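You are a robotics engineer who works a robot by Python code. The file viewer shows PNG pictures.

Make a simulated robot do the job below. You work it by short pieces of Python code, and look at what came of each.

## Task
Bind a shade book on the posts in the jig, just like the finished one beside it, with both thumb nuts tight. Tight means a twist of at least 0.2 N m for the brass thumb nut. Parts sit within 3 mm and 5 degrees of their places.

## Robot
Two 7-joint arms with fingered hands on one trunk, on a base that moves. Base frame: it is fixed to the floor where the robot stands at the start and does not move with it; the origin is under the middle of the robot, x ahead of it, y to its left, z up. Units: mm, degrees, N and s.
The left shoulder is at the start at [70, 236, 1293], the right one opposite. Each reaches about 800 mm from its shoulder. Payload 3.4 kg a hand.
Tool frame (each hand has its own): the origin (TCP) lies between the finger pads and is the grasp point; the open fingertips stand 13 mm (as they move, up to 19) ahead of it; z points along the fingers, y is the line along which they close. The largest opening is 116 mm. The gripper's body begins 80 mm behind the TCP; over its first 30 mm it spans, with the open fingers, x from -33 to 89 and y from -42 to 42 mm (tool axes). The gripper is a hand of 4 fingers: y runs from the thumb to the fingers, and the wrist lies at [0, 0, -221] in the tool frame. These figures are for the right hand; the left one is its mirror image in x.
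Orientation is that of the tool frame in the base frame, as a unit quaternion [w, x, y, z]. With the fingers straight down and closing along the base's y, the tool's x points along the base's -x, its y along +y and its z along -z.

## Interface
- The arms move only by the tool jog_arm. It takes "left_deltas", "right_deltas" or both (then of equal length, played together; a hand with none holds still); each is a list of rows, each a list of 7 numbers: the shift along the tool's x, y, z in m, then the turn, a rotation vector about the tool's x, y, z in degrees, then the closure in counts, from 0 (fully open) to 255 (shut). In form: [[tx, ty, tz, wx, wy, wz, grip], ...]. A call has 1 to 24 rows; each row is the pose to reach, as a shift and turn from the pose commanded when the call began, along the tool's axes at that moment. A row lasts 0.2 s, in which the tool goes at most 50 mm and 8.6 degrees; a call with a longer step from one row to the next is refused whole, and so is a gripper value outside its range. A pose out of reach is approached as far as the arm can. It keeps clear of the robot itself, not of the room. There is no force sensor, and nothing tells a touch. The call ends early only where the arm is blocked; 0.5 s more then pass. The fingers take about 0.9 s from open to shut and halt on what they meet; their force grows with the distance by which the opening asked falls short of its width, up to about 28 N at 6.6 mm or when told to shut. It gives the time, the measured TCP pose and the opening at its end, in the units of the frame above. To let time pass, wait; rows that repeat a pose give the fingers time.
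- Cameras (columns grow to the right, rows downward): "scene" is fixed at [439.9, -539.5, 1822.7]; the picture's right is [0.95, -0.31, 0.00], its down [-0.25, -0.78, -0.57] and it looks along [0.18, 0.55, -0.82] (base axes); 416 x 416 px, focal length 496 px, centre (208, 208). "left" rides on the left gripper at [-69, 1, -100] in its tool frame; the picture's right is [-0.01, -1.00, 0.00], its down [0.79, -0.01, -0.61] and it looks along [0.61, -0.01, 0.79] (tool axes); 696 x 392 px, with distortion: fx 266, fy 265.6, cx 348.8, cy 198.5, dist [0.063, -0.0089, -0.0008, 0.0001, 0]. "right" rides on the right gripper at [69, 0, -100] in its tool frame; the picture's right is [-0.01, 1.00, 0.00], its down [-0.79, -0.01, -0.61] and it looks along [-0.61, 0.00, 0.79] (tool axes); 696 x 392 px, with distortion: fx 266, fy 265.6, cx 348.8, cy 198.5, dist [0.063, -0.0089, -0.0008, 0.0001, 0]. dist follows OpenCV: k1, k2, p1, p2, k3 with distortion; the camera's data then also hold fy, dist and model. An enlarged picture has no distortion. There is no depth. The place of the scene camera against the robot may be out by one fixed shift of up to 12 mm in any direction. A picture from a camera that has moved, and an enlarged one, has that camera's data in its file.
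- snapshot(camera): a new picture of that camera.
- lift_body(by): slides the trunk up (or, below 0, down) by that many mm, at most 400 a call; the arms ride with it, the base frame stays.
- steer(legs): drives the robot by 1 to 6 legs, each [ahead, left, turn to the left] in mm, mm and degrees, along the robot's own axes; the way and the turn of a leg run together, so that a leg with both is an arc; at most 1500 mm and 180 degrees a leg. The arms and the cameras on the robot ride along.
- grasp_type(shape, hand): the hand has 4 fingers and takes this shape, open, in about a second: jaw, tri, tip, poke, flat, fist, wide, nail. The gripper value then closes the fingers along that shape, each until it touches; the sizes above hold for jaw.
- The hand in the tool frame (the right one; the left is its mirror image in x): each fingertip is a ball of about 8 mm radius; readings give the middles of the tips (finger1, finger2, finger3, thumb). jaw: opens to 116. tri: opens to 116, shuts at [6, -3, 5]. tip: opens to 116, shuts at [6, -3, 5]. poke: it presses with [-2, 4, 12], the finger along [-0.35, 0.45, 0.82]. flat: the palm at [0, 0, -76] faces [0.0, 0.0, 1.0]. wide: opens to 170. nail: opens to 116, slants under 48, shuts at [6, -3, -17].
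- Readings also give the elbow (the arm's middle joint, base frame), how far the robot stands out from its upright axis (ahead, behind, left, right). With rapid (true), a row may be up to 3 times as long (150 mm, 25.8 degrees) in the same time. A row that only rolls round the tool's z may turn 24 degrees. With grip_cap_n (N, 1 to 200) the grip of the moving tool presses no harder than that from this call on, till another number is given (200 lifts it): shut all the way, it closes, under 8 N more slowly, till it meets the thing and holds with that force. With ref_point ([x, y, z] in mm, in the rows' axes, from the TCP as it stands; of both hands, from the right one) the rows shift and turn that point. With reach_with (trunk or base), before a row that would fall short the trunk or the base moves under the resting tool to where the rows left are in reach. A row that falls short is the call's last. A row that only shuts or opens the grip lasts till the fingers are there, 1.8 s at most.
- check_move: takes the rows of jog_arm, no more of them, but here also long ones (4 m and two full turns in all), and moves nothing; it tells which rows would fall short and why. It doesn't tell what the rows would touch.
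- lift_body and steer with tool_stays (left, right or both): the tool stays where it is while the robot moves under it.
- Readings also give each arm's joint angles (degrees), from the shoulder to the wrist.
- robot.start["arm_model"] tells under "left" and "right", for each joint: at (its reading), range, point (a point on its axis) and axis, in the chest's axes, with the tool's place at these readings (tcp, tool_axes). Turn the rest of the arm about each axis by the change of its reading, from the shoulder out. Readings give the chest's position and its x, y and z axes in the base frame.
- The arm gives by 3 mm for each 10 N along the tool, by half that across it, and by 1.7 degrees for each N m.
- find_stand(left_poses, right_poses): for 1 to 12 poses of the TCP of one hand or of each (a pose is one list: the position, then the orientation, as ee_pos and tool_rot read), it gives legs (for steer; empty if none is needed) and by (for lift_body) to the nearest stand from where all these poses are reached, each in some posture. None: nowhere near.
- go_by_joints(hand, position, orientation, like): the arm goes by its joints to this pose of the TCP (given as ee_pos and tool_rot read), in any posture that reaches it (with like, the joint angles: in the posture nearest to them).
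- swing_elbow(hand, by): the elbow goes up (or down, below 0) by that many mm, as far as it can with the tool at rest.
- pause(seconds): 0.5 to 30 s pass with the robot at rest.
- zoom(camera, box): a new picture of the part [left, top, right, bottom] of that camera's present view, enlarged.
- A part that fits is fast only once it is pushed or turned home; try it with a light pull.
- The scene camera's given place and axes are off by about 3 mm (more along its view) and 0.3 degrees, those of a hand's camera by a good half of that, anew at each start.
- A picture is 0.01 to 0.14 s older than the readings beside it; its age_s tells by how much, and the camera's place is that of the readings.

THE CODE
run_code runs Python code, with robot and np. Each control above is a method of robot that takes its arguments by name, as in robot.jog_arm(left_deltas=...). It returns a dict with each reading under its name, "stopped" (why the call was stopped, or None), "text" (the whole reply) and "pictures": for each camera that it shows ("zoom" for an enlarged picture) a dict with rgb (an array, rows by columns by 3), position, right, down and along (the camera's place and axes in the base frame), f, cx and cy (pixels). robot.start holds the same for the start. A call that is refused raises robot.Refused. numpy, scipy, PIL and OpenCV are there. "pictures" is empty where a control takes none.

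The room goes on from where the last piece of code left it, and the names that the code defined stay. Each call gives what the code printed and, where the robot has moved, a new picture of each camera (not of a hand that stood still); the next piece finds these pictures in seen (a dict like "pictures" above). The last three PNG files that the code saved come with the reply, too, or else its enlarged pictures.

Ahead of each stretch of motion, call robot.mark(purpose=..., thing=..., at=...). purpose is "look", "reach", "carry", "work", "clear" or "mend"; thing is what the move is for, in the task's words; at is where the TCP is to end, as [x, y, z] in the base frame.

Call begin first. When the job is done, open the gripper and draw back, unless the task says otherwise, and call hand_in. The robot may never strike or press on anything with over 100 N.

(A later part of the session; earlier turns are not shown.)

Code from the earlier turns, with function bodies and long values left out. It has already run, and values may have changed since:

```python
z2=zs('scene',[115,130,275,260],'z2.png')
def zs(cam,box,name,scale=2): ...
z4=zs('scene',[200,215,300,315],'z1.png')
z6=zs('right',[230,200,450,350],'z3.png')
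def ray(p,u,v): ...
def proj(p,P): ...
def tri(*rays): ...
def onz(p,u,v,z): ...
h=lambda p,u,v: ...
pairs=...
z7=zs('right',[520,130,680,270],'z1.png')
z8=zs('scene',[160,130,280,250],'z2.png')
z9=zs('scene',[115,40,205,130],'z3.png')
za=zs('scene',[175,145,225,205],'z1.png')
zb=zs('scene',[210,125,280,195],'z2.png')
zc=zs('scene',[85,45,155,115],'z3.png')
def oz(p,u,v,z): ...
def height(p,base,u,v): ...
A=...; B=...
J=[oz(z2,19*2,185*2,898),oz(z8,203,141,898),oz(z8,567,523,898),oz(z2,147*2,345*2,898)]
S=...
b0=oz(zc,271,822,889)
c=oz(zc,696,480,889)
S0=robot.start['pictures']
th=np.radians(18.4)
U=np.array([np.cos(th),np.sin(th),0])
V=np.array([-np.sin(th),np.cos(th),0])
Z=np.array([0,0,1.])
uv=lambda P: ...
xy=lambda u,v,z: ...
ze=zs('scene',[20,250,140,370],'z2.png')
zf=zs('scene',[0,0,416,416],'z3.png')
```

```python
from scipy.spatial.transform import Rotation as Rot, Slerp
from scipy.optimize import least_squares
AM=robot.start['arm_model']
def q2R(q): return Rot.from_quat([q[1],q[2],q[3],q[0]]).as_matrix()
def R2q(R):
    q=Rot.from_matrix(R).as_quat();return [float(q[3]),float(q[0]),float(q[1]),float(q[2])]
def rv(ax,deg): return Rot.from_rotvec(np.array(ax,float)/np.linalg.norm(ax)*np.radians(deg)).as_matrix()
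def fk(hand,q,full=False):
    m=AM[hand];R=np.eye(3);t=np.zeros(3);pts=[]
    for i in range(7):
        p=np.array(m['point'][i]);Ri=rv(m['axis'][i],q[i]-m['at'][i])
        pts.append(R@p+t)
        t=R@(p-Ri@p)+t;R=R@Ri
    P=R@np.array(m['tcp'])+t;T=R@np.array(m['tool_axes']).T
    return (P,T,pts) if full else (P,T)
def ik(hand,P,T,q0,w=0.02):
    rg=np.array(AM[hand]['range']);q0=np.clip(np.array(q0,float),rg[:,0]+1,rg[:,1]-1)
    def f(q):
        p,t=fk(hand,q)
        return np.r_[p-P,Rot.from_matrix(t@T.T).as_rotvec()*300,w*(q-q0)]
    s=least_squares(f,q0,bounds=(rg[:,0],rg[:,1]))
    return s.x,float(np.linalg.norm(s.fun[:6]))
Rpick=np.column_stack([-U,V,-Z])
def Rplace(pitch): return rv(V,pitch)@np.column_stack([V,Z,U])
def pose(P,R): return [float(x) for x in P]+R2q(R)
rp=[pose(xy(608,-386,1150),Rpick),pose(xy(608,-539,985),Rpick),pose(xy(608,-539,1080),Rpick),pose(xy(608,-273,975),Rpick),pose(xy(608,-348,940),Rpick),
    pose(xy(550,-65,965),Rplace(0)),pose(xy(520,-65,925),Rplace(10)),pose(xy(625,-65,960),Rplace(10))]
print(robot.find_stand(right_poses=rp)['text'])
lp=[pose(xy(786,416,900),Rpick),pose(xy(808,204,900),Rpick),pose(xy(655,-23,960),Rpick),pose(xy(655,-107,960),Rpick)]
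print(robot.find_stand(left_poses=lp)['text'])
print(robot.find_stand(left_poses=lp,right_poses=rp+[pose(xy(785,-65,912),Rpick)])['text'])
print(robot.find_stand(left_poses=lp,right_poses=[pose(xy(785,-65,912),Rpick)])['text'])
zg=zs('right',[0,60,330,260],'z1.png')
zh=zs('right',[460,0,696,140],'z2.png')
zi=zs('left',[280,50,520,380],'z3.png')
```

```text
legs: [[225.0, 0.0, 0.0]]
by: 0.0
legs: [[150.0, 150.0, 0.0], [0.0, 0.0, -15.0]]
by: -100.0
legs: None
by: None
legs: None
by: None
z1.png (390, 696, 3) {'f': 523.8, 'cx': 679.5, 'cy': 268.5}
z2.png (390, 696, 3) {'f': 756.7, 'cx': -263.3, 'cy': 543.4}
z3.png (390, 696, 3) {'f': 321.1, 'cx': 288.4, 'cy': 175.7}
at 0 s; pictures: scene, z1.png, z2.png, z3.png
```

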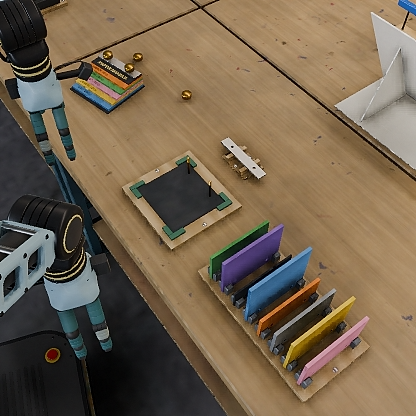

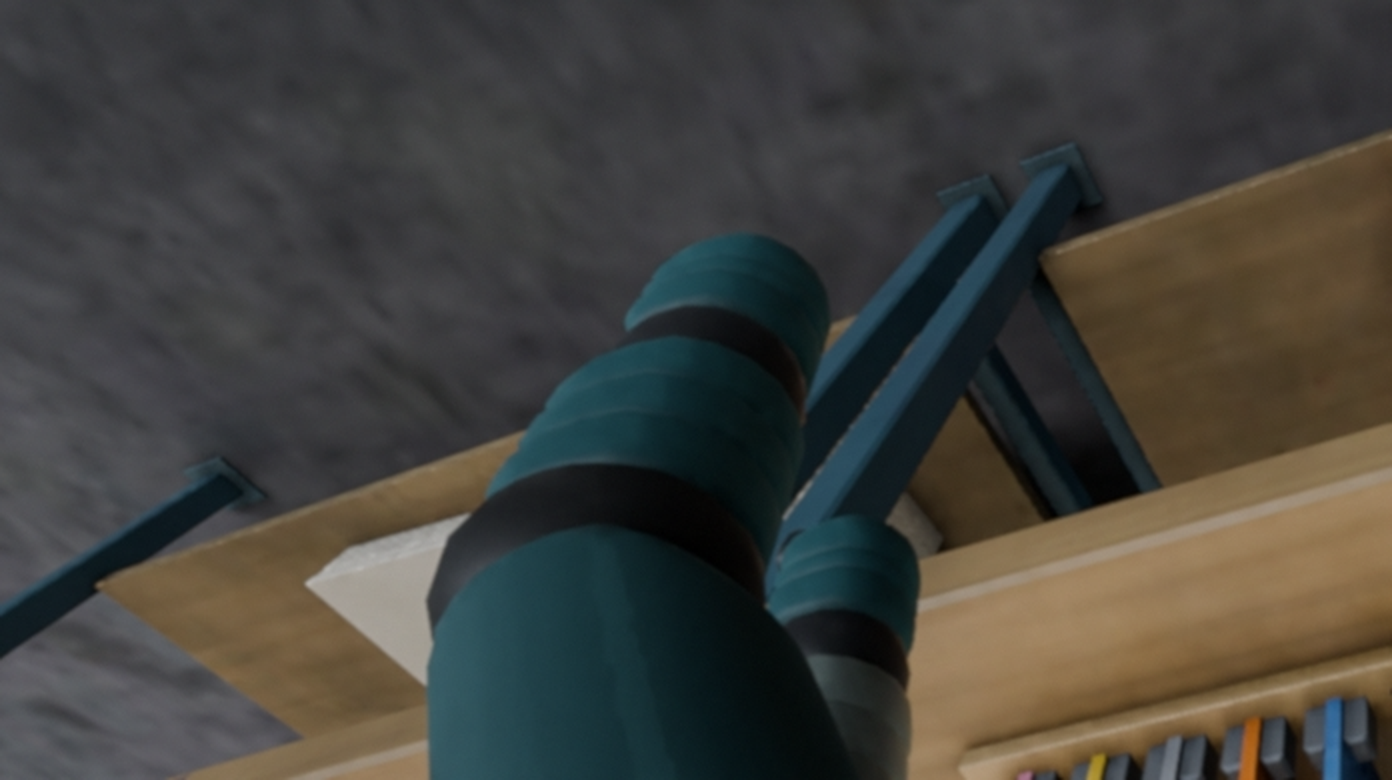

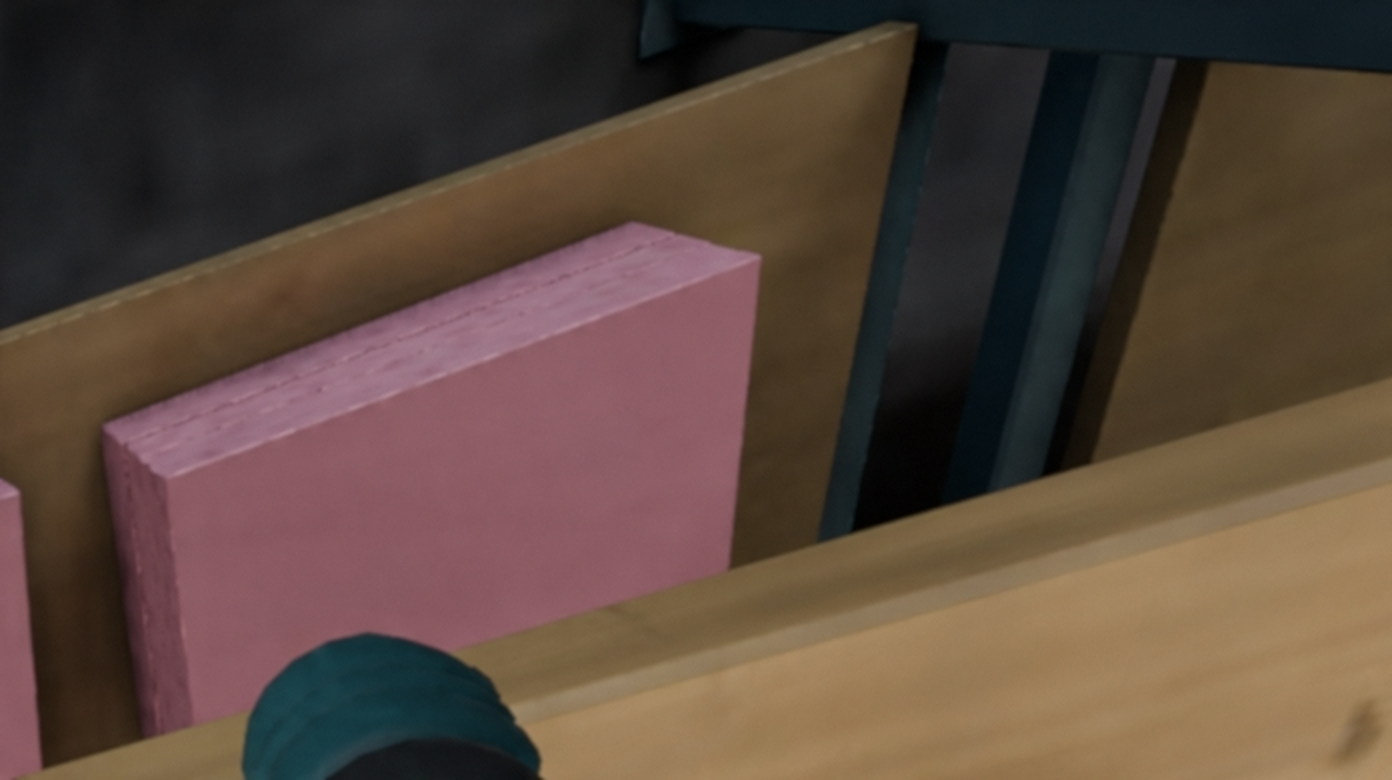

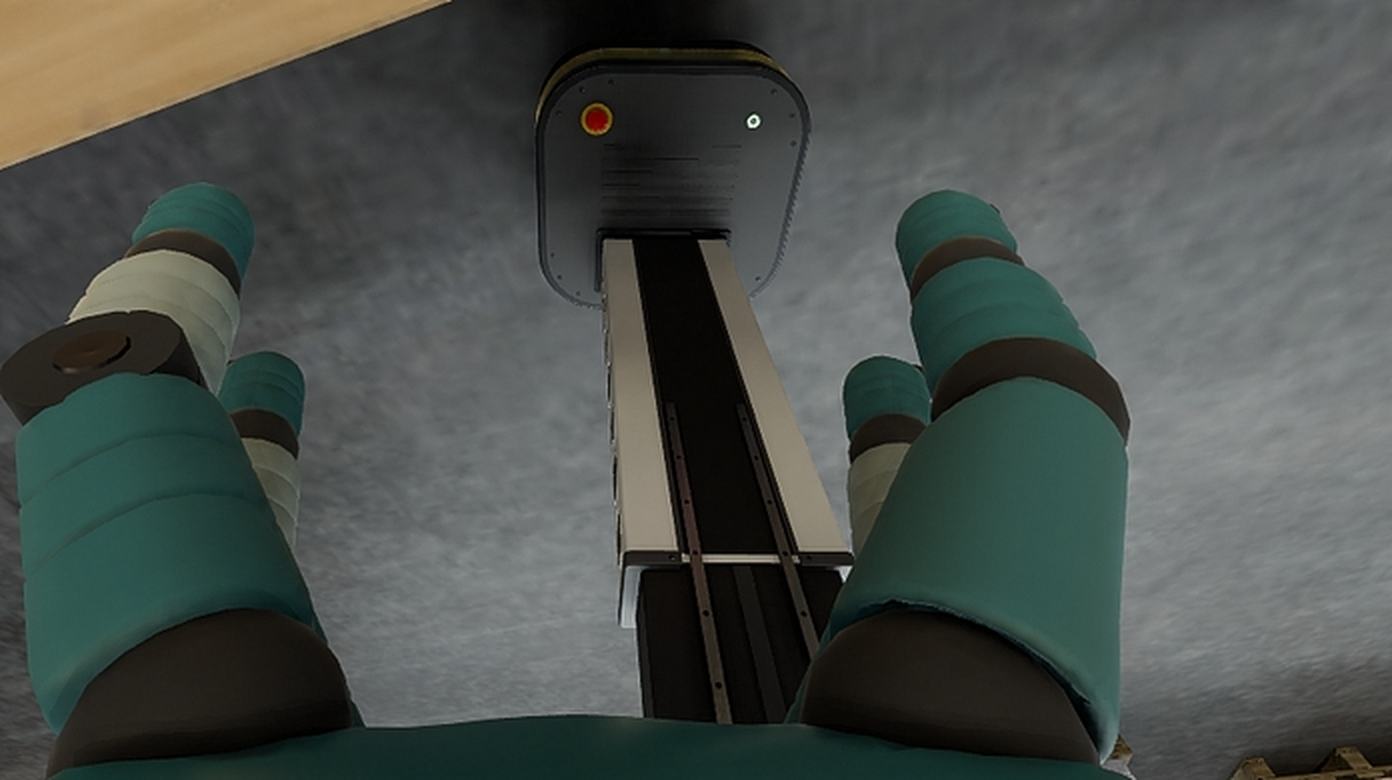

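```python
st=robot.start
def rows_for(P0,R0,poses):
    out=[]
    for P,R,g in poses:
        d=R0.T@(np.array(P)-P0)/1000;w=np.degrees(Rot.from_matrix(R0.T@R).as_rotvec())
        out.append([*map(float,d),*map(float,w),float(g)])
    return out
def emu(stand,P,R):
    # stand: (u,v,heading deg in base, lift)
    c=xy(stand[0],stand[1],0);Rz=rv(Z,stand[2])
    return Rz.T@(P-c)-Z*stand[3],Rz.T@R
def interp(P0,R0,P1,R1,n):
    s=Slerp([0,1],Rot.from_matrix([R0,R1]))
    return [(P0+(P1-P0)*t,s(t).as_matrix()) for t in np.linspace(0,1,n+1)[1:]]
def leafpath(v,ztop,L):
    a=(xy(608,v,ztop+50),Rpick);b=(xy(608,v,ztop-8),Rpick);c=(xy(608,v,1040+L),Rpick)
    d=(xy(655.6-(L-12-8),-65,1000),Rplace(0));e=(xy(655.6-(L-12-8),-65,925),Rplace(10));f=(xy(655.6-(L-12-8)-40,-65,935),Rplace(10))
    return [a,b,c]+interp(*c,*d,3)+[e,f]
P0=np.array(st['right_ee_pos']);R0=q2R(st['right_tool_rot'])
for stand in [(150,-130,18.4,0),(150,-60,18.4,0),(200,-20,18.4,-60),(200,-60,5,0),(150,-200,18.4,0)]:
    seq=leafpath(-386,1027,132)
    seq+=interp(*seq[-1],xy(608,-539,1080),Rpick,2)+leafpath(-539,993,100)[1:]
    ps=[(*emu(stand,P,R),100) for P,R in seq]
    try:
        r=robot.check_move(right_deltas=rows_for(P0,R0,ps[:12]));print(stand,r['text'])
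    except Exception as e: print(stand,e)
    q=np.array(st['right_joint angles'])
    for P,R,g in ps:
        q,e=ik('right',P-np.array([3.8,0,1293]),R,q)
        print('   ',q,round(e,1))
```

```text
(150, -130, 18.4, 0) right hand would fall short: row 4, 5, 6, 7, 8, 9, 10 (row 4: joint 2, 7 at its end (1 is at the shoulder); short by 13.0 mm and 4.0 degrees; another posture of the arm reaches the last pose; with reach_with the robot looks for a place from which the rows are in reach)
right fingertips at the last pose, as now bent (base frame): [[437.0, -343.0, 1136.0], [475.0, -343.0, 1136.0], [476.0, -475.0, 1136.0], [438.0, -475.0, 1136.0]]
    [-41.7 138.7  28.7 107.6 -60.1  60.1 128.8] 0.0
    [-49.6 140.8  27.  106.6 -64.3  52.1 131. ] 0.0
    [-32.2 137.4  33.5 104.2 -53.3  74.1 125.5] 0.0
    [-18.5 147.   13.7 134.3 -67.8  15.8 172. ] 18.1
    [-66.  147.   39.6 144.    2.7 -69.4 104.9] 35.4
    [-66.  147.   37.4 144.   -9.  -78.9 130.2] 227.2
    [-66.  147.   34.  144.   -3.3 -71.6 133.6] 246.0
    [-66.  147.   33.8 144.   -3.8 -70.2 133.8] 249.7
    [-44.9 147.    6.9 144.   -7.5 -40.7 108.7] 0.2
    [-30.1 147.   -6.2  97.5 -32.6  50.4  88.6] 0.0
    [-45.8 145.6  -3.5  94.9 -34.5  38.3  89.8] 0.0
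    [-22.5 147.   -5.2  95.9 -32.7  59.8  88.7] 0.0
    [-14.9 147.   -7.4 131.9 -24.    7.2 114.4] 0.0
    [-66.  147.   30.4 142.5  -6.3 -71.5 110.7] 6.2
    [-66.  147.   38.3 143.7  -7.8 -79.6 129.7] 221.4
    [-66.  147.   34.8 141.   -2.7 -69.4 133.3] 242.2
    [-66.  147.   34.8 144.   -2.9 -71.7 133.2] 241.9
(150, -60, 18.4, 0) right hand would fall short: row 5, 6, 7, 8, 9 (row 5: joint 7 at its end (1 is at the shoulder); short by 121.0 mm and 39.0 degrees; another posture of the arm reaches the last pose; with reach_with the robot looks for a place from which the rows are in reach)
right fingertips at the last pose, as now bent (base frame): [[437.0, -413.0, 1136.0], [475.0, -413.0, 1136.0], [476.0, -545.0, 1136.0], [438.0, -545.0, 1136.0]]
    [-37.7 129.9  22.6 105.  -62.9  63.3 119.2] 0.0
    [-46.3 131.4  21.8 104.  -66.3  55.  120.8] 0.0
    [-27.7 129.9  26.5 101.5 -56.8  77.2 116.4] 0.0
    [-25.4 103.7  24.2 136.  -95.1  49.5 170.4] 0.0
    [ -36.8  -23.    -8.8  144.  -164.    53.2  118.1] 22.3
    [ -46.1  -22.   -30.4  107.9 -163.8  -25.2  128.9] 0.0
    [ -42.4  -23.   -25.8   99.9 -151.9  -22.6  121.2] 0.0
    [ -49.7  -19.5  -30.1  104.4 -152.5  -26.   121.4] 0.0
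    [ -26.9   29.5   12.5  141.8 -138.8   70.9  146.1] 0.0
    [-47.3 106.7  38.9  87.4 -78.2  81.2  98. ] 0.0
    [-61.2 110.   36.6  84.8 -77.   65.5  97.4] 0.0
    [-42.1 107.4  42.6  85.8 -77.1  90.3  97.6] 0.0
    [-42.1  80.7  42.6 125.8 -93.1  61.9 142.5] 0.0
    [ -27.9   11.7   -4.3  144.  -164.    51.7  153.9] 2.9
    [ -39.5  -23.   -28.5  105.3 -156.7  -22.5  123.2] 0.0
    [ -35.7  -23.   -24.6   97.2 -141.7  -21.1  112.8] 0.0
    [ -43.2  -19.6  -29.2  102.6 -142.4  -24.   113. ] 0.0
(200, -20, 18.4, -60) right hand would fall short: row 5, 6, 7, 8, 9, 10 (row 5: joint 4 at its end (1 is at the shoulder); short by 117.0 mm and 38.0 degrees; another posture of the arm reaches the last pose; with reach_with the robot looks for a place from which the rows are in reach)
right fingertips at the last pose, as now bent (base frame): [[387.0, -453.0, 1196.0], [425.0, -453.0, 1196.0], [425.0, -585.0, 1196.0], [387.0, -585.0, 1196.0]]
    [-12.8 120.4   9.5 113.  -63.8  74.7 115.4] 0.0
    [-20.5 119.5   8.  114.4 -69.2  66.4 117.5] 0.0
    [ -7.1 124.1  16.4 105.6 -55.4  87.8 112. ] 0.0
    [ 22.9 131.2 -18.2 142.1 -55.   35.1 142.4] 0.0
    [-57.5 136.6  12.3 144.  -28.9 -64.8 117.7] 98.9
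    [-66.  147.   26.  144.  -20.3 -89.8 136.3] 166.2
    [-66.  147.   24.1 144.  -12.5 -79.6 139.5] 173.1
    [-66.  147.   21.2 144.  -16.7 -79.  141.2] 193.6
    [  9.1 129.1 -45.2 144.  -36.   -2.8 108.1] 32.0
    [-13.8 138.8 -20.5  91.1 -35.6  62.6  73.6] 0.0
    [-25.8 133.6 -18.7  92.5 -38.9  49.8  75.6] 0.0
    [ -9.6 141.6 -19.3  87.  -33.5  71.6  72.1] 0.0
    [ 14.6 143.5 -34.6 129.4 -15.8  30.1  89.5] 0.0
    [ 32.2  97.3 -68.4 144.  -22.8 -26.3  81.9] 69.8
    [  9.6  29.8 -81.5 126.3 -75.2 -84.4  82.1] 0.0
    [  7.2  29.2 -80.3 119.4 -67.7 -82.1  87. ] 0.0
    [  3.6  30.1 -84.2 123.2 -73.1 -86.1  85.7] 0.0
(200, -60, 5, 0) right hand would fall short: row 5, 6, 7, 8, 9, 10 (row 5: joint 2, 7 at its end (1 is at the shoulder); short by 119.0 mm and 38.0 degrees; another posture of the arm reaches the last pose; with reach_with the robot looks for a place from which the rows are in reach)
right fingertips at the last pose, as now bent (base frame): [[473.0, -312.0, 1136.0], [510.0, -303.0, 1136.0], [540.0, -431.0, 1136.0], [503.0, -440.0, 1136.0]]
    [-46.7 143.5  34.4 103.8 -59.   60.7 118.5] 0.0
    [-53.9 145.6  32.3 102.8 -63.   53.1 120.5] 0.0
    [-37.7 142.   39.2 100.3 -52.5  74.2 115.3] 0.0
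    [-28.  136.2  25.4 134.9 -81.8  24.7 172. ] 0.1
    [-66.  147.   35.  144.   -9.8 -60.2 104.7] 32.4
    [-66.  147.   30.8 144.  -25.  -70.8 132.7] 219.1
    [-66.  147.   28.5 144.  -17.7 -63.4 134.1] 236.5
    [-66.  147.   25.9 144.  -21.8 -62.7 136.1] 240.9
    [-43.7 147.    5.1 141.1 -21.8 -30.6 110.9] 0.0
    [-40.6 147.    7.7  87.2 -36.8  56.2  82.6] 0.0
    [-54.8 147.    9.4  84.6 -38.7  45.2  83.4] 0.0
    [-34.  147.    8.7  85.6 -36.   64.7  82. ] 0.0
    [-21.2 142.3   0.9 125.4 -22.9  15.3 102.5] 0.0
    [-64.5 147.   26.2 143.4 -18.  -63.2 110.5] 0.0
    [-66.  147.   33.6 144.  -21.2 -71.2 131. ] 212.5
    [-66.  147.   30.8 144.  -14.7 -64.3 132.6] 233.0
    [-66.  147.   28.8 144.  -17.9 -63.5 134.1] 232.8
(150, -200, 18.4, 0) right hand would fall short: row 4, 5, 6, 7, 8, 9, 10 (row 4: joint 2, 7 at its end (1 is at the shoulder); short by 37.0 mm and 12.0 degrees; another posture of the arm reaches the last pose; with reach_with the robot looks for a place from which the rows are in reach)
right fingertips at the last pose, as now bent (base frame): [[437.0, -273.0, 1136.0], [475.0, -273.0, 1136.0], [475.0, -405.0, 1136.0], [437.0, -405.0, 1136.0]]
    [-47.1 147.   37.2 106.9 -58.9  59.5 138.3] 0.0
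    [-56.3 147.   37.8 105.9 -66.9  54.5 142.2] 0.0
    [-40.9 142.6  46.4 103.4 -54.8  75.3 136.5] 0.0
    [-27.7 147.   27.6 128.4 -63.7  22.3 172. ] 49.1
    [-66.  147.   48.1 143.6  10.9 -65.4  99.7] 80.4
    [-66.  147.   43.8 144.   -4.4 -74.3 126.3] 270.3
    [-66.  147.   40.1 143.5   0.9 -67.3 130.1] 289.4
    [-66.  147.   40.5 144.    1.3 -66.4 129.8] 291.5
    [-59.2 147.   29.1 141.9  12.8 -50.6  93.1] 0.0
    [-57.3 113.8  52.  104.1 100.6 -79.9 -57.3] 0.0
    [-66.  118.2  44.3 101.6  96.9 -64.4 -56.3] 0.0
    [-48.5 115.2  51.5 102.6 106.1 -86.7 -58.5] 0.0
    [-59.1 108.2  54.5 134.5  74.9 -51.2   1. ] 0.0
    [-66.  147.   40.9 141.4   4.  -65.8 103.9] 49.1
    [-66.  147.   44.2 142.6  -4.  -74.  126.1] 265.9
    [-66.  147.   40.5 140.4   1.2 -65.  129.7] 286.1
    [-66.  147.   40.9 144.    1.5 -67.9 129.6] 285.3
at 0 s; pictures: scene
```

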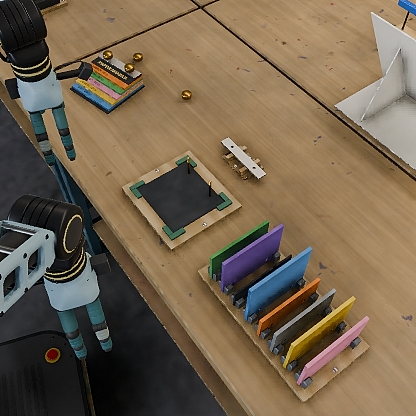

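```python
def rodr(a,t):
    K=np.array([[0,-a[2],a[1]],[a[2],0,-a[0]],[-a[1],a[0],0]]);return np.eye(3)+np.sin(t)*K+(1-np.cos(t))*K@K
MM={k:dict(p=np.array(m['point']),a=np.array([np.array(a)/np.linalg.norm(a) for a in m['axis']]),at=np.array(m['at']),rg=np.array(m['range']),tcp=np.array(m['tcp']),T=Rot.from_matrix(np.array(m['tool_axes']).T).as_matrix()) for k,m in AM.items()}
def fkj(hand,q):
    m=MM[hand];R=np.eye(3);t=np.zeros(3);ps=np.zeros((7,3));ax=np.zeros((7,3))
    for i in range(7):
        p=m['p'][i];ps[i]=R@p+t;ax[i]=R@m['a'][i]
        Ri=rodr(m['a'][i],np.radians(q[i]-m['at'][i]));t=R@(p-Ri@p)+t;R=R@Ri
    P=R@m['tcp']+t
    Jm=np.vstack([np.cross(ax,P-ps).T,ax.T*300])
    return P,R@m['T'],Jm,ps
def logR(R):
    c=np.clip((np.trace(R)-1)/2,-1,1);a=np.arccos(c);w=np.array([R[2,1]-R[1,2],R[0,2]-R[2,0],R[1,0]-R[0,1]])
    return w*0.5 if a<1e-6 else w*a/(2*max(np.sin(a),1e-6))
def ik2(hand,P,T,q,n=30,ns=1.0):
    rg=MM[hand]['rg'];q=np.array(q,float)
    for it in range(n):
        p,t,Jm,ps=fkj(hand,q);e=np.r_[P-p,logR(T@t.T)*300]
        Ji=Jm.T@np.linalg.inv(Jm@Jm.T+25*np.eye(6))
        dq=np.degrees(Ji@e)
        if it<n-3:
            g=np.exp(-(q-rg[:,0])/20)-np.exp(-(rg[:,1]-q)/20)
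            dq+=ns*(np.eye(7)-Ji@Jm)@g*12
        dq*=min(1,20/max(abs(dq).max(),1e-9))
        q=np.clip(q+dq,rg[:,0],rg[:,1])
    p,t,Jm,ps=fkj(hand,q)
    return q,float(np.linalg.norm(np.r_[P-p,logR(T@t.T)*300])),ps
def margin(hand,q): rg=MM[hand]['rg'];return float(min((q-rg[:,0]).min(),(rg[:,1]-q).min()))
CH=np.array([3.8,0,1293])
rng=np.random.default_rng(0)
def sols(hand,P,T,N=25):
    out=[];rg=MM[hand]['rg']
    for k in range(N):
        q,e,ps=ik2(hand,P-CH,T,rng.uniform(rg[:,0],rg[:,1]),n=70)
        if e<1 and not any(abs(q-o[0]).max()<25 for o in out): out.append((q,ps[3]+CH))
    return out
import time;t0=time.time()
F=rv([0,0,1],180)
for stand in [(150,-130,18.4,0),(120,-60,18.4,-60)]:
  for flip in (0,1):
    Fm=F if flip else np.eye(3)
    print(stand,'flip',flip)
    for nm,P,R in [('place',xy(540,-65,940),Rplace(5)),('pick',xy(608,-400,1000),Rpick)]:
        for q,el in sols('right',*emu(stand,P,R@Fm)): print('  ',nm,q,'el',el,'m',round(margin('right',q)))
print(time.time()-t0)
```

```text
(150, -130, 18.4, 0) flip 0
   place [ -2.3   1.6 -70.3  86.4 -88.3 -70.1  94.4] el [  69.9 -216.9 1018.9] m 25
   place [ -5.1   0.5 -67.3  86.4  88.5  67.3 -85.6] el [  58.  -212.2 1019.5] m 24
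   pick [-54.5 135.9  30.2 105.6 -70.4  53.7 131.6] el [ 253.1 -415.9 1393.4] m 11
   pick [  69.5   60.6  -78.1  105.6 -101.1   86.9  134.2] el [ 221.4 -460.7 1243.5] m 28
   pick [ 84.   61.1 -95.6 105.6  84.3 -80.5 -44.9] el [ 226.9 -461.6 1274.4] m 35
   pick [-55.8 134.4  32.4 105.6 107.7 -55.2 -47.7] el [ 251.4 -420.9 1387.1] m 10
(150, -130, 18.4, 0) flip 1
   place [ -1.4   1.9 -71.2  86.4 -87.3 -70.9 -85.5] el [  73.7 -218.2 1018.8] m 25
   place [ -5.8   0.2 -66.6  86.4  87.7  66.7  94.5] el [  55.  -210.9 1019.8] m 23
   pick [ 80.3  61.2 -91.1 105.6 -97.1  82.1 -45.1] el [ 225.5 -461.9 1266.5] m 33
   pick [-55.1 135.2  31.1 105.6 -71.3  54.4 -48.1] el [ 252.3 -418.1 1390.7] m 11
(120, -60, 18.4, -60) flip 0
   place [-14.8   7.7 -53.3 109.5  92.4  53.6 -99.4] el [  17.9 -249.8 1023.6] m 31
   place [  7.4  18.6 -73.6 109.5 -71.4 -75.2  85. ] el [ 113.7 -297.4 1028.6] m 35
   pick [ 82.4  64.6 -82.7  95.7 -93.1  90.9 120.9] el [ 212.9 -471.  1278.3] m 24
   pick [124.6 -22.3 137.9  95.7  56.1  59.   40.1] el [ 296.8 -150.3 1424.1] m 1
   pick [-48.8 128.6  31.5  95.8 114.1 -65.8 -63.8] el [ 223.7 -440.7 1395.1] m 17
   pick [ 87.2  64.8 -88.7  95.7  88.7 -89.  -59. ] el [ 213.  -471.4 1287.1] m 26
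   pick [-47.1 130.5  28.3  95.7 -63.4  63.9 115.2] el [ 225.3 -435.2 1403.1] m 16
(120, -60, 18.4, -60) flip 1
   place [ -3.7  14.4 -63.3 109.5 -79.  -65.1 -97.8] el [  66.6 -279.3 1021.6] m 35
   place [ -4.3  14.1 -62.8 109.5 100.6  64.6  82.1] el [  64.  -278.  1021.5] m 35
   pick [ 126.4  -20.3  140.7   95.7   52.8   57.  -138.2] el [ 295.1 -158.4 1432. ] m 3
   pick [-47.5 130.   29.1  95.7 -64.   64.4 -64.6] el [ 224.9 -436.6 1401.2] m 17
   pick [ 84.8  64.7 -85.7  95.7 -92.2  89.9 -59.1] el [ 212.9 -471.3 1282.8] m 25
   pick [ 95.1  64.6 -98.6  95.8  91.9 -85.9 120.9] el [ 213.5 -471.  1302. ] m 29
   pick [ 69.4  63.1 -66.2  95.8  81.4 -96.2 120.3] el [ 212.8 -468.  1252.5] m 19
   pick [-48.4 128.9  30.8  95.8 114.5 -65.4 116. ] el [ 223.9 -439.7 1396.6] m 18
9.050238847732544
at 0 s; pictures: none, as the robot has not moved
```

```python
P,e=tri(h(ze,226,729),h(zi,596,118));print('estop',P,e)
zt=P[2]-5
for q in [(660,42),(600,48),(740,42),(560,70),(785,65),(537,130),(810,125),(660,66)]:
    print(q,oz(zi,*q,zt),oz(zi,*q,zt-100),oz(zi,*q,20))
for q in [(205,560),(290,575),(370,650),(430,760),(470,820)]:
    print('sc',q,oz(ze,*q,zt),oz(ze,*q,zt-100))
zj=zs('scene',[60,170,160,270],'z1.png')
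print('legfoot',uv(oz(zg,1073,145,5)),uv(oz(zg,1022,163,5)),uv(oz(zh,641,57,5)))
for zz in (150,200,250,300):
    print(zz,uv(oz(zg,1041,257,zz)),uv(oz(zh,915,27,zz)),uv(oz(zf,186,448,zz)),uv(oz(zf,450,832,zz)))
```

```text
estop [128.9 122.3 234.8] [1.5, 1.5]
(660, 42) [239.7  30.8 229.8] [219.2  18.6 129.8] [196.8   5.3  20. ]
(600, 48) [230.7 118.7 229.8] [209.4 115.1 129.8] [185.9 111.2  20. ]
(740, 42) [240.8 -86.8 229.8] [ 220.5 -110.4  129.8] [ 198.1 -136.3   20. ]
(560, 70) [199.5 178.  229.8] [175.2 180.2 129.8] [148.4 182.7  20. ]
(785, 65) [ 209.8 -159.5  229.8] [ 186.4 -190.2  129.8] [ 160.7 -223.9   20. ]
(537, 130) [109.2 215.2 229.8] [ 76.  221.  129.8] [ 39.5 227.5  20. ]
(810, 125) [ 121.1 -217.5  229.8] [  89.1 -253.8  129.8] [  53.9 -293.7   20. ]
(660, 66) [206.6  27.8 229.8] [182.9  15.4 129.8] [156.9   1.8  20. ]
sc (205, 560) [128.3 211.  229.8] [108.8 258.1 129.8]
sc (290, 575) [166.1 190.7 229.8] [148.9 236.5 129.8]
sc (370, 650) [196.7 141.8 229.8] [181.4 184.6 129.8]
sc (430, 760) [214.7  80.7 229.8] [200.6 119.6 129.8]
sc (470, 820) [227.4  47.3 229.8] [214.1  84.1 129.8]
z1.png (416, 416, 3) {'f': 2064.1, 'cx': 615.7, 'cy': 158.1}
legfoot [ 467.  -690.8    5. ] [ 466.1 -755.6    5. ] [537.2 444.6   5. ]
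150 [ 531.2 -728.1  150. ] [535.5 507.4 150. ] [526.2 504.8 150. ] [ 507.8 -389.5  150. ]
200 [ 517.  -706.5  200. ] [521.1 471.1 200. ] [517.9 470.3 200. ] [ 500.  -397.3  200. ]
250 [ 502.7 -684.9  250. ] [506.6 434.8 250. ] [509.6 435.7 250. ] [ 492.2 -405.1  250. ]
300 [ 488.5 -663.3  300. ] [492.2 398.4 300. ] [501.2 401.2 300. ] [ 484.4 -412.9  300. ]
at 0 s; pictures: z1.png
```

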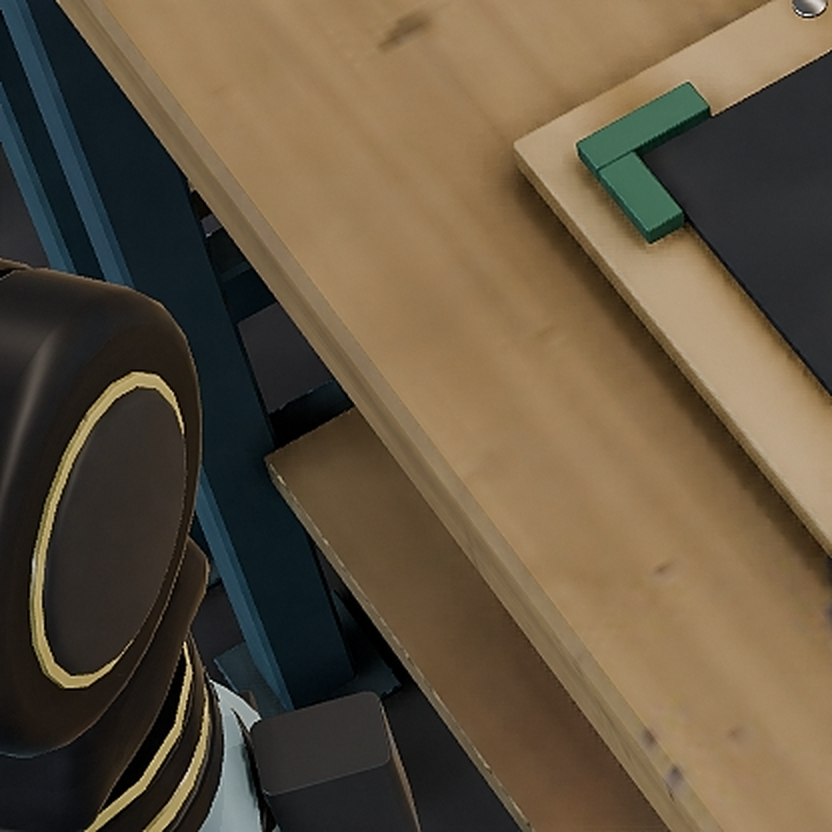

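```python
def Rdown(yaw): return rv(Z,yaw)@Rpick
qpick=np.array([80,60,-85,100,-100,85,130.]);qplace=np.array([0,12,-65,100,-80,-70,90.])
qL=np.array(st['left_joint angles'])
def ev(stand):
    print(stand,xy(stand[0],stand[1],0))
    for nm,hand,P,R,q0 in [('green','right',xy(608,-273,972),Rpick,qpick),('black','right',xy(608,-348,940),Rpick,qpick),('blueup','right',xy(608,-386,1170),Rpick,qpick),('pink','right',xy(608,-539,985),Rpick,qpick),('pinkup','right',xy(608,-539,1100),Rpick,qpick),
      ('pl blue','right',xy(545,-65,965),Rplace(0),qplace),('pl blue lo','right',xy(510,-65,925),Rplace(10),qplace),('pl cover','right',xy(625,-65,965),Rplace(10),qplace),
      ('strip','left',xy(785,-65,912),Rdown(90),qL),('strip up','left',xy(785,-65,1050),Rdown(90),qL),('strip-','left',xy(785,-65,912),Rdown(-90),qL),('nut1','left',xy(786,416,897),Rdown(0),qL),('nut2','left',xy(808,204,897),Rdown(0),qL),('postA','left',xy(655,-23,960),Rdown(0),qL),('postB','left',xy(655,-107,960),Rdown(0),qL)]:
        p,r=emu(stand,P,R);q,e,ps=ik2(hand,p-CH,r,q0,n=60)
        print('  %-11s'%nm,q,'e %.1f m %d'%(e,margin(hand,q)),'el z %d'%(ps[3][2]+CH[2]+stand[3]))
for s in [(185,-40,0,0),(185,-40,0,-60),(195,-50,0,-30)]: ev(s)
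```

```text
(185, -40, 0, 0) [188.2  20.4   0. ]
  green       [ 82.6  28.8 -98.3  92.2 -96.9  78.5 136.1] e 0.0 m 35 el z 1257
  black       [  77.1   36.8  -95.8   88.3 -100.1   76.3  124.9] e 0.0 m 38 el z 1238
  blueup      [ 112.5   40.9 -103.8   88.9  -73.1   91.8  117.7] e 0.0 m 23 el z 1373
  pink        [ 81.3  48.6 -92.5  69.7 -92.3  79.7  93. ] e 0.0 m 35 el z 1261
  pinkup      [ 98.5  49.9 -98.4  72.3 -84.2  90.   93.6] e 0.0 m 25 el z 1318
  pl blue     [  0.1  13.6 -78.4  98.2 -90.  -60.1  95.9] e 0.0 m 36 el z 1020
  pl blue lo  [ -5.2  15.8 -78.2 100.6 -83.6 -60.   91. ] e 0.0 m 38 el z 1022
  pl cover    [ 10.9   7.6 -74.4  95.6 -64.6 -56.8  81.9] e 0.0 m 30 el z 1024
  strip       [ 73.6  22.1 -92.4  56.4 -98.1  74.6  54.1] e 0.0 m 40 el z 1217
  strip up    [ 91.9  27.4 -97.7  67.5 -85.7  84.5  58.1] e 0.0 m 30 el z 1298
  strip-      [  74.4   22.1  -94.1   56.4  -96.7   73.9 -125.8] e 0.0 m 41 el z 1220
  nut1        [ 56.2  68.3 -77.   46.2 -85.7  68.4 -95.9] e 0.0 m 44 el z 1228
  nut2        [ 64.   57.  -83.1  66.7 -97.1  70.9 -61.6] e 0.0 m 44 el z 1221
  postA       [  78.5   45.9  -96.5  106.2 -101.9   78.3   -9.6] e 0.0 m 36 el z 1248
  postB       [ 81.6  28.7 -99.3  93.2 -98.2  77.3  -5.7] e 0.0 m 37 el z 1252
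(185, -40, 0, -60) [188.2  20.4   0. ]
  green       [  92.9   29.7 -100.6   95.   -88.1   80.7  136.6] e 0.0 m 34 el z 1241
  black       [ 86.3  38.7 -97.8  92.6 -93.2  80.1 126. ] e 0.0 m 34 el z 1215
  blueup      [ 120.9   37.8 -106.2   83.4  -66.5   96.4  115. ] e 0.0 m 18 el z 1346
  pink        [ 90.   50.1 -95.2  72.4 -88.4  85.2  93.8] e 0.0 m 29 el z 1231
  pinkup      [ 107.6   48.  -102.4   69.6  -79.3   95.    92.4] e 0.0 m 19 el z 1289
  pl blue     [ -0.7  14.6 -77.2 110.4 -83.8 -59.7  83. ] e 0.0 m 33 el z 961
  pl blue lo  [ -6.5  16.8 -77.6 113.  -78.3 -61.2  78.3] e 0.0 m 31 el z 964
  pl cover    [ 12.    7.6 -73.  106.2 -57.  -61.1  69.9] e 0.0 m 30 el z 966
  strip       [ 81.3  25.6 -94.6  63.5 -93.3  79.1  56.9] e 0.0 m 35 el z 1192
  strip up    [ 100.1   27.  -100.2   67.1  -79.5   88.5   57.5] e 0.0 m 26 el z 1273
  strip-      [  81.8   25.6  -95.5   63.5  -92.6   78.7 -123.1] e 0.0 m 36 el z 1194
  nut1        [ 61.8  74.9 -75.5  55.5 -88.7  75.6 -92. ] e 0.0 m 39 el z 1193
  nut2        [ 71.2  61.5 -83.9  73.6 -95.6  77.6 -59.4] e 0.0 m 37 el z 1186
  postA       [ 88.5  47.3 -97.7 109.6 -93.8  82.2  -9. ] e 0.0 m 32 el z 1224
  postB       [  90.8   29.9 -100.1   96.6  -90.3   80.3   -5. ] e 0.0 m 34 el z 1232
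(195, -50, 0, -30) [200.8  14.1   0. ]
  green       [ 87.8  29.5 -99.6  96.7 -93.1  79.7 139.2] e 0.0 m 32 el z 1249
  black       [ 81.5  38.6 -96.9  94.1 -97.6  78.4 128.3] e 0.0 m 36 el z 1225
  blueup      [ 117.5   40.6 -104.8   90.1  -69.3   93.7  119.1] e 0.0 m 21 el z 1361
  pink        [ 85.4  51.9 -93.6  76.6 -91.   82.5  96.4] e 0.0 m 32 el z 1246
  pinkup      [ 103.6   51.6 -100.2   76.5  -81.9   92.6   96. ] e 0.0 m 22 el z 1303
  pl blue     [ -1.7  13.3 -78.8 104.  -88.6 -60.7  89.3] e 0.0 m 36 el z 990
  pl blue lo  [ -7.2  15.5 -79.  106.3 -82.8 -61.4  84.8] e 0.0 m 37 el z 993
  pl cover    [  9.7   6.8 -74.5 101.2 -62.6 -59.6  75.6] e 0.0 m 29 el z 993
  strip       [ 77.4  27.8 -93.9  66.3 -96.4  76.7  58.1] e 0.0 m 38 el z 1206
  strip up    [ 96.6  30.8 -99.2  73.1 -82.8  86.2  60. ] e 0.0 m 28 el z 1287
  strip-      [  78.1   27.7  -95.1   66.3  -95.4   76.2 -121.9] e 0.0 m 38 el z 1208
  nut1        [ 57.2  74.4 -75.7  53.6 -86.4  71.1 -94.1] e 0.0 m 43 el z 1215
  nut2        [ 66.   62.5 -82.3  73.9 -96.9  74.  -59.9] e 0.0 m 41 el z 1205
  postA       [ 82.7  49.3 -96.6 111.7 -98.9  80.6  -8.3] e 0.0 m 32 el z 1235
  postB       [ 86.1  31.8 -99.8  99.2 -95.1  78.9  -3.5] e 0.0 m 36 el z 1242
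at 0 s; pictures: none, as the robot has not moved
```

```python
robot.mark(purpose='reach',thing='sky leaf in the rack',at=[558,-168,1114])
last=robot.steer(legs=[[190,15,0]])
print(last['text'])
```

```text
t: 1.9
left_ee_pos: [566.3, 169.2, 1158.2]
left_tool_rot: [0.001, 0.001, 1.0, 0.001]
left_opening: 115.8
left_shape: jaw
left_fingertips: [[-19.2, 65.9, 5.3], [19.1, 65.8, 4.7], [19.3, -65.1, 5.5], [-19.0, -66.1, 5.0]]
left_joint angles: [83.2, 48.6, -66.0, 122.6, -83.6, 108.3, -15.9]
left_elbow: [459.1, 437.7, 1278.9]
right_ee_pos: [551.1, -170.4, 1116.2]
right_tool_rot: [0.002, 0.001, 1.0, 0.001]
right_opening: 115.8
right_shape: jaw
right_fingertips: [[19.2, 65.8, 5.3], [-19.1, 65.8, 5.8], [-19.1, -65.6, 4.6], [19.1, -66.2, 5.1]]
right_joint angles: [-28.5, 140.9, 32.8, 128.9, -57.1, 59.5, 146.9]
right_elbow: [384.0, -381.2, 1477.7]
trunk travel left (down, up): [-800.0, 140.0]
robot x, y, heading: [192.2, 12.0, -0.0]
stands out: [472.0, 263.0, 494.0, 471.0]
chest position: [188.1, 14.9, 1293.0]
chest axes: [[1.0, -0.0023, 0.0003], [0.0023, 1.0, 0.0002], [-0.0003, -0.0002, 1.0]]
at 2 s; pictures: scene, right, left
```

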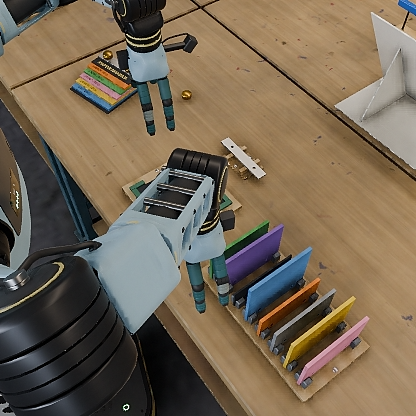

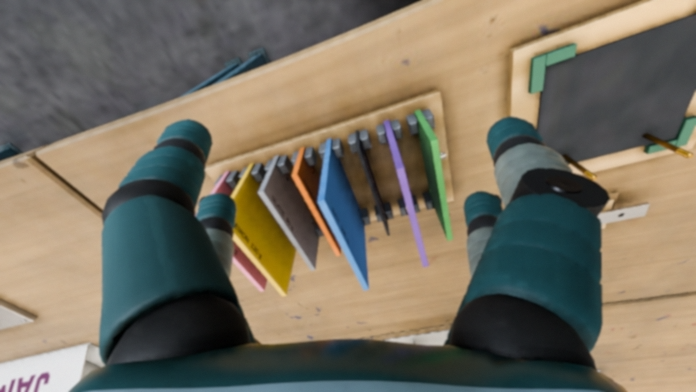

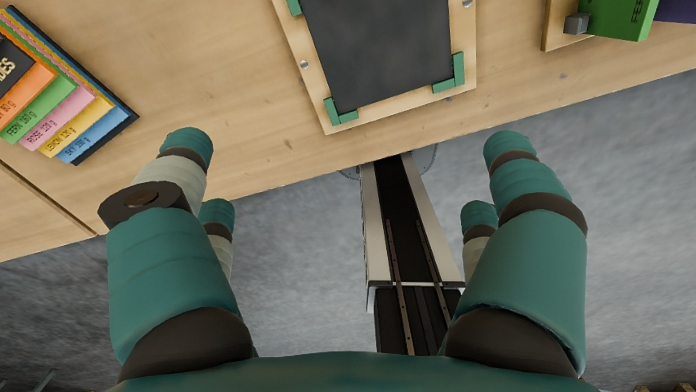

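```python
S1=dict(seen)
for k in ('left','right'): print({a:b for a,b in S1[k].items() if a!='rgb'})
y1=zs('left',[0,0,200,180],'z1.png')
y2=zs('right',[200,85,470,305],'z2.png')
y3=zs('right',[490,0,696,230],'z3.png')
```

```text
{'position': array([ 634. ,  168.8, 1258.3]), 'right': array([ 0., -1., -0.]), 'down': array([-0.8, -0. ,  0.6]), 'along': array([-0.6, -0. , -0.8]), 'f': 266.0, 'cx': 348.8, 'cy': 198.5, 'fy': 265.6, 'dist': array([ 0.1, -0. , -0. ,  0. ,  0. ]), 'model': 'radial', 'age_s': 0.037}
{'position': array([ 483.9, -169.9, 1217.1]), 'right': array([0., 1., 0.]), 'down': array([ 0.8, -0. ,  0.6]), 'along': array([ 0.6, -0. , -0.8]), 'f': 266.0, 'cx': 348.8, 'cy': 198.5, 'fy': 265.6, 'dist': array([ 0.1, -0. , -0. ,  0. ,  0. ]), 'model': 'radial', 'age_s': 0.026}
z1.png (390, 696, 3) {'f': 598.9, 'cx': 776.8, 'cy': 427.6}
z2.png (390, 696, 3) {'f': 475.1, 'cx': 371.6, 'cy': 200.6}
z3.png (390, 696, 3) {'f': 468.2, 'cx': 88.5, 'cy': 334.6}
at 2 s; pictures: z1.png, z2.png, z3.png
```

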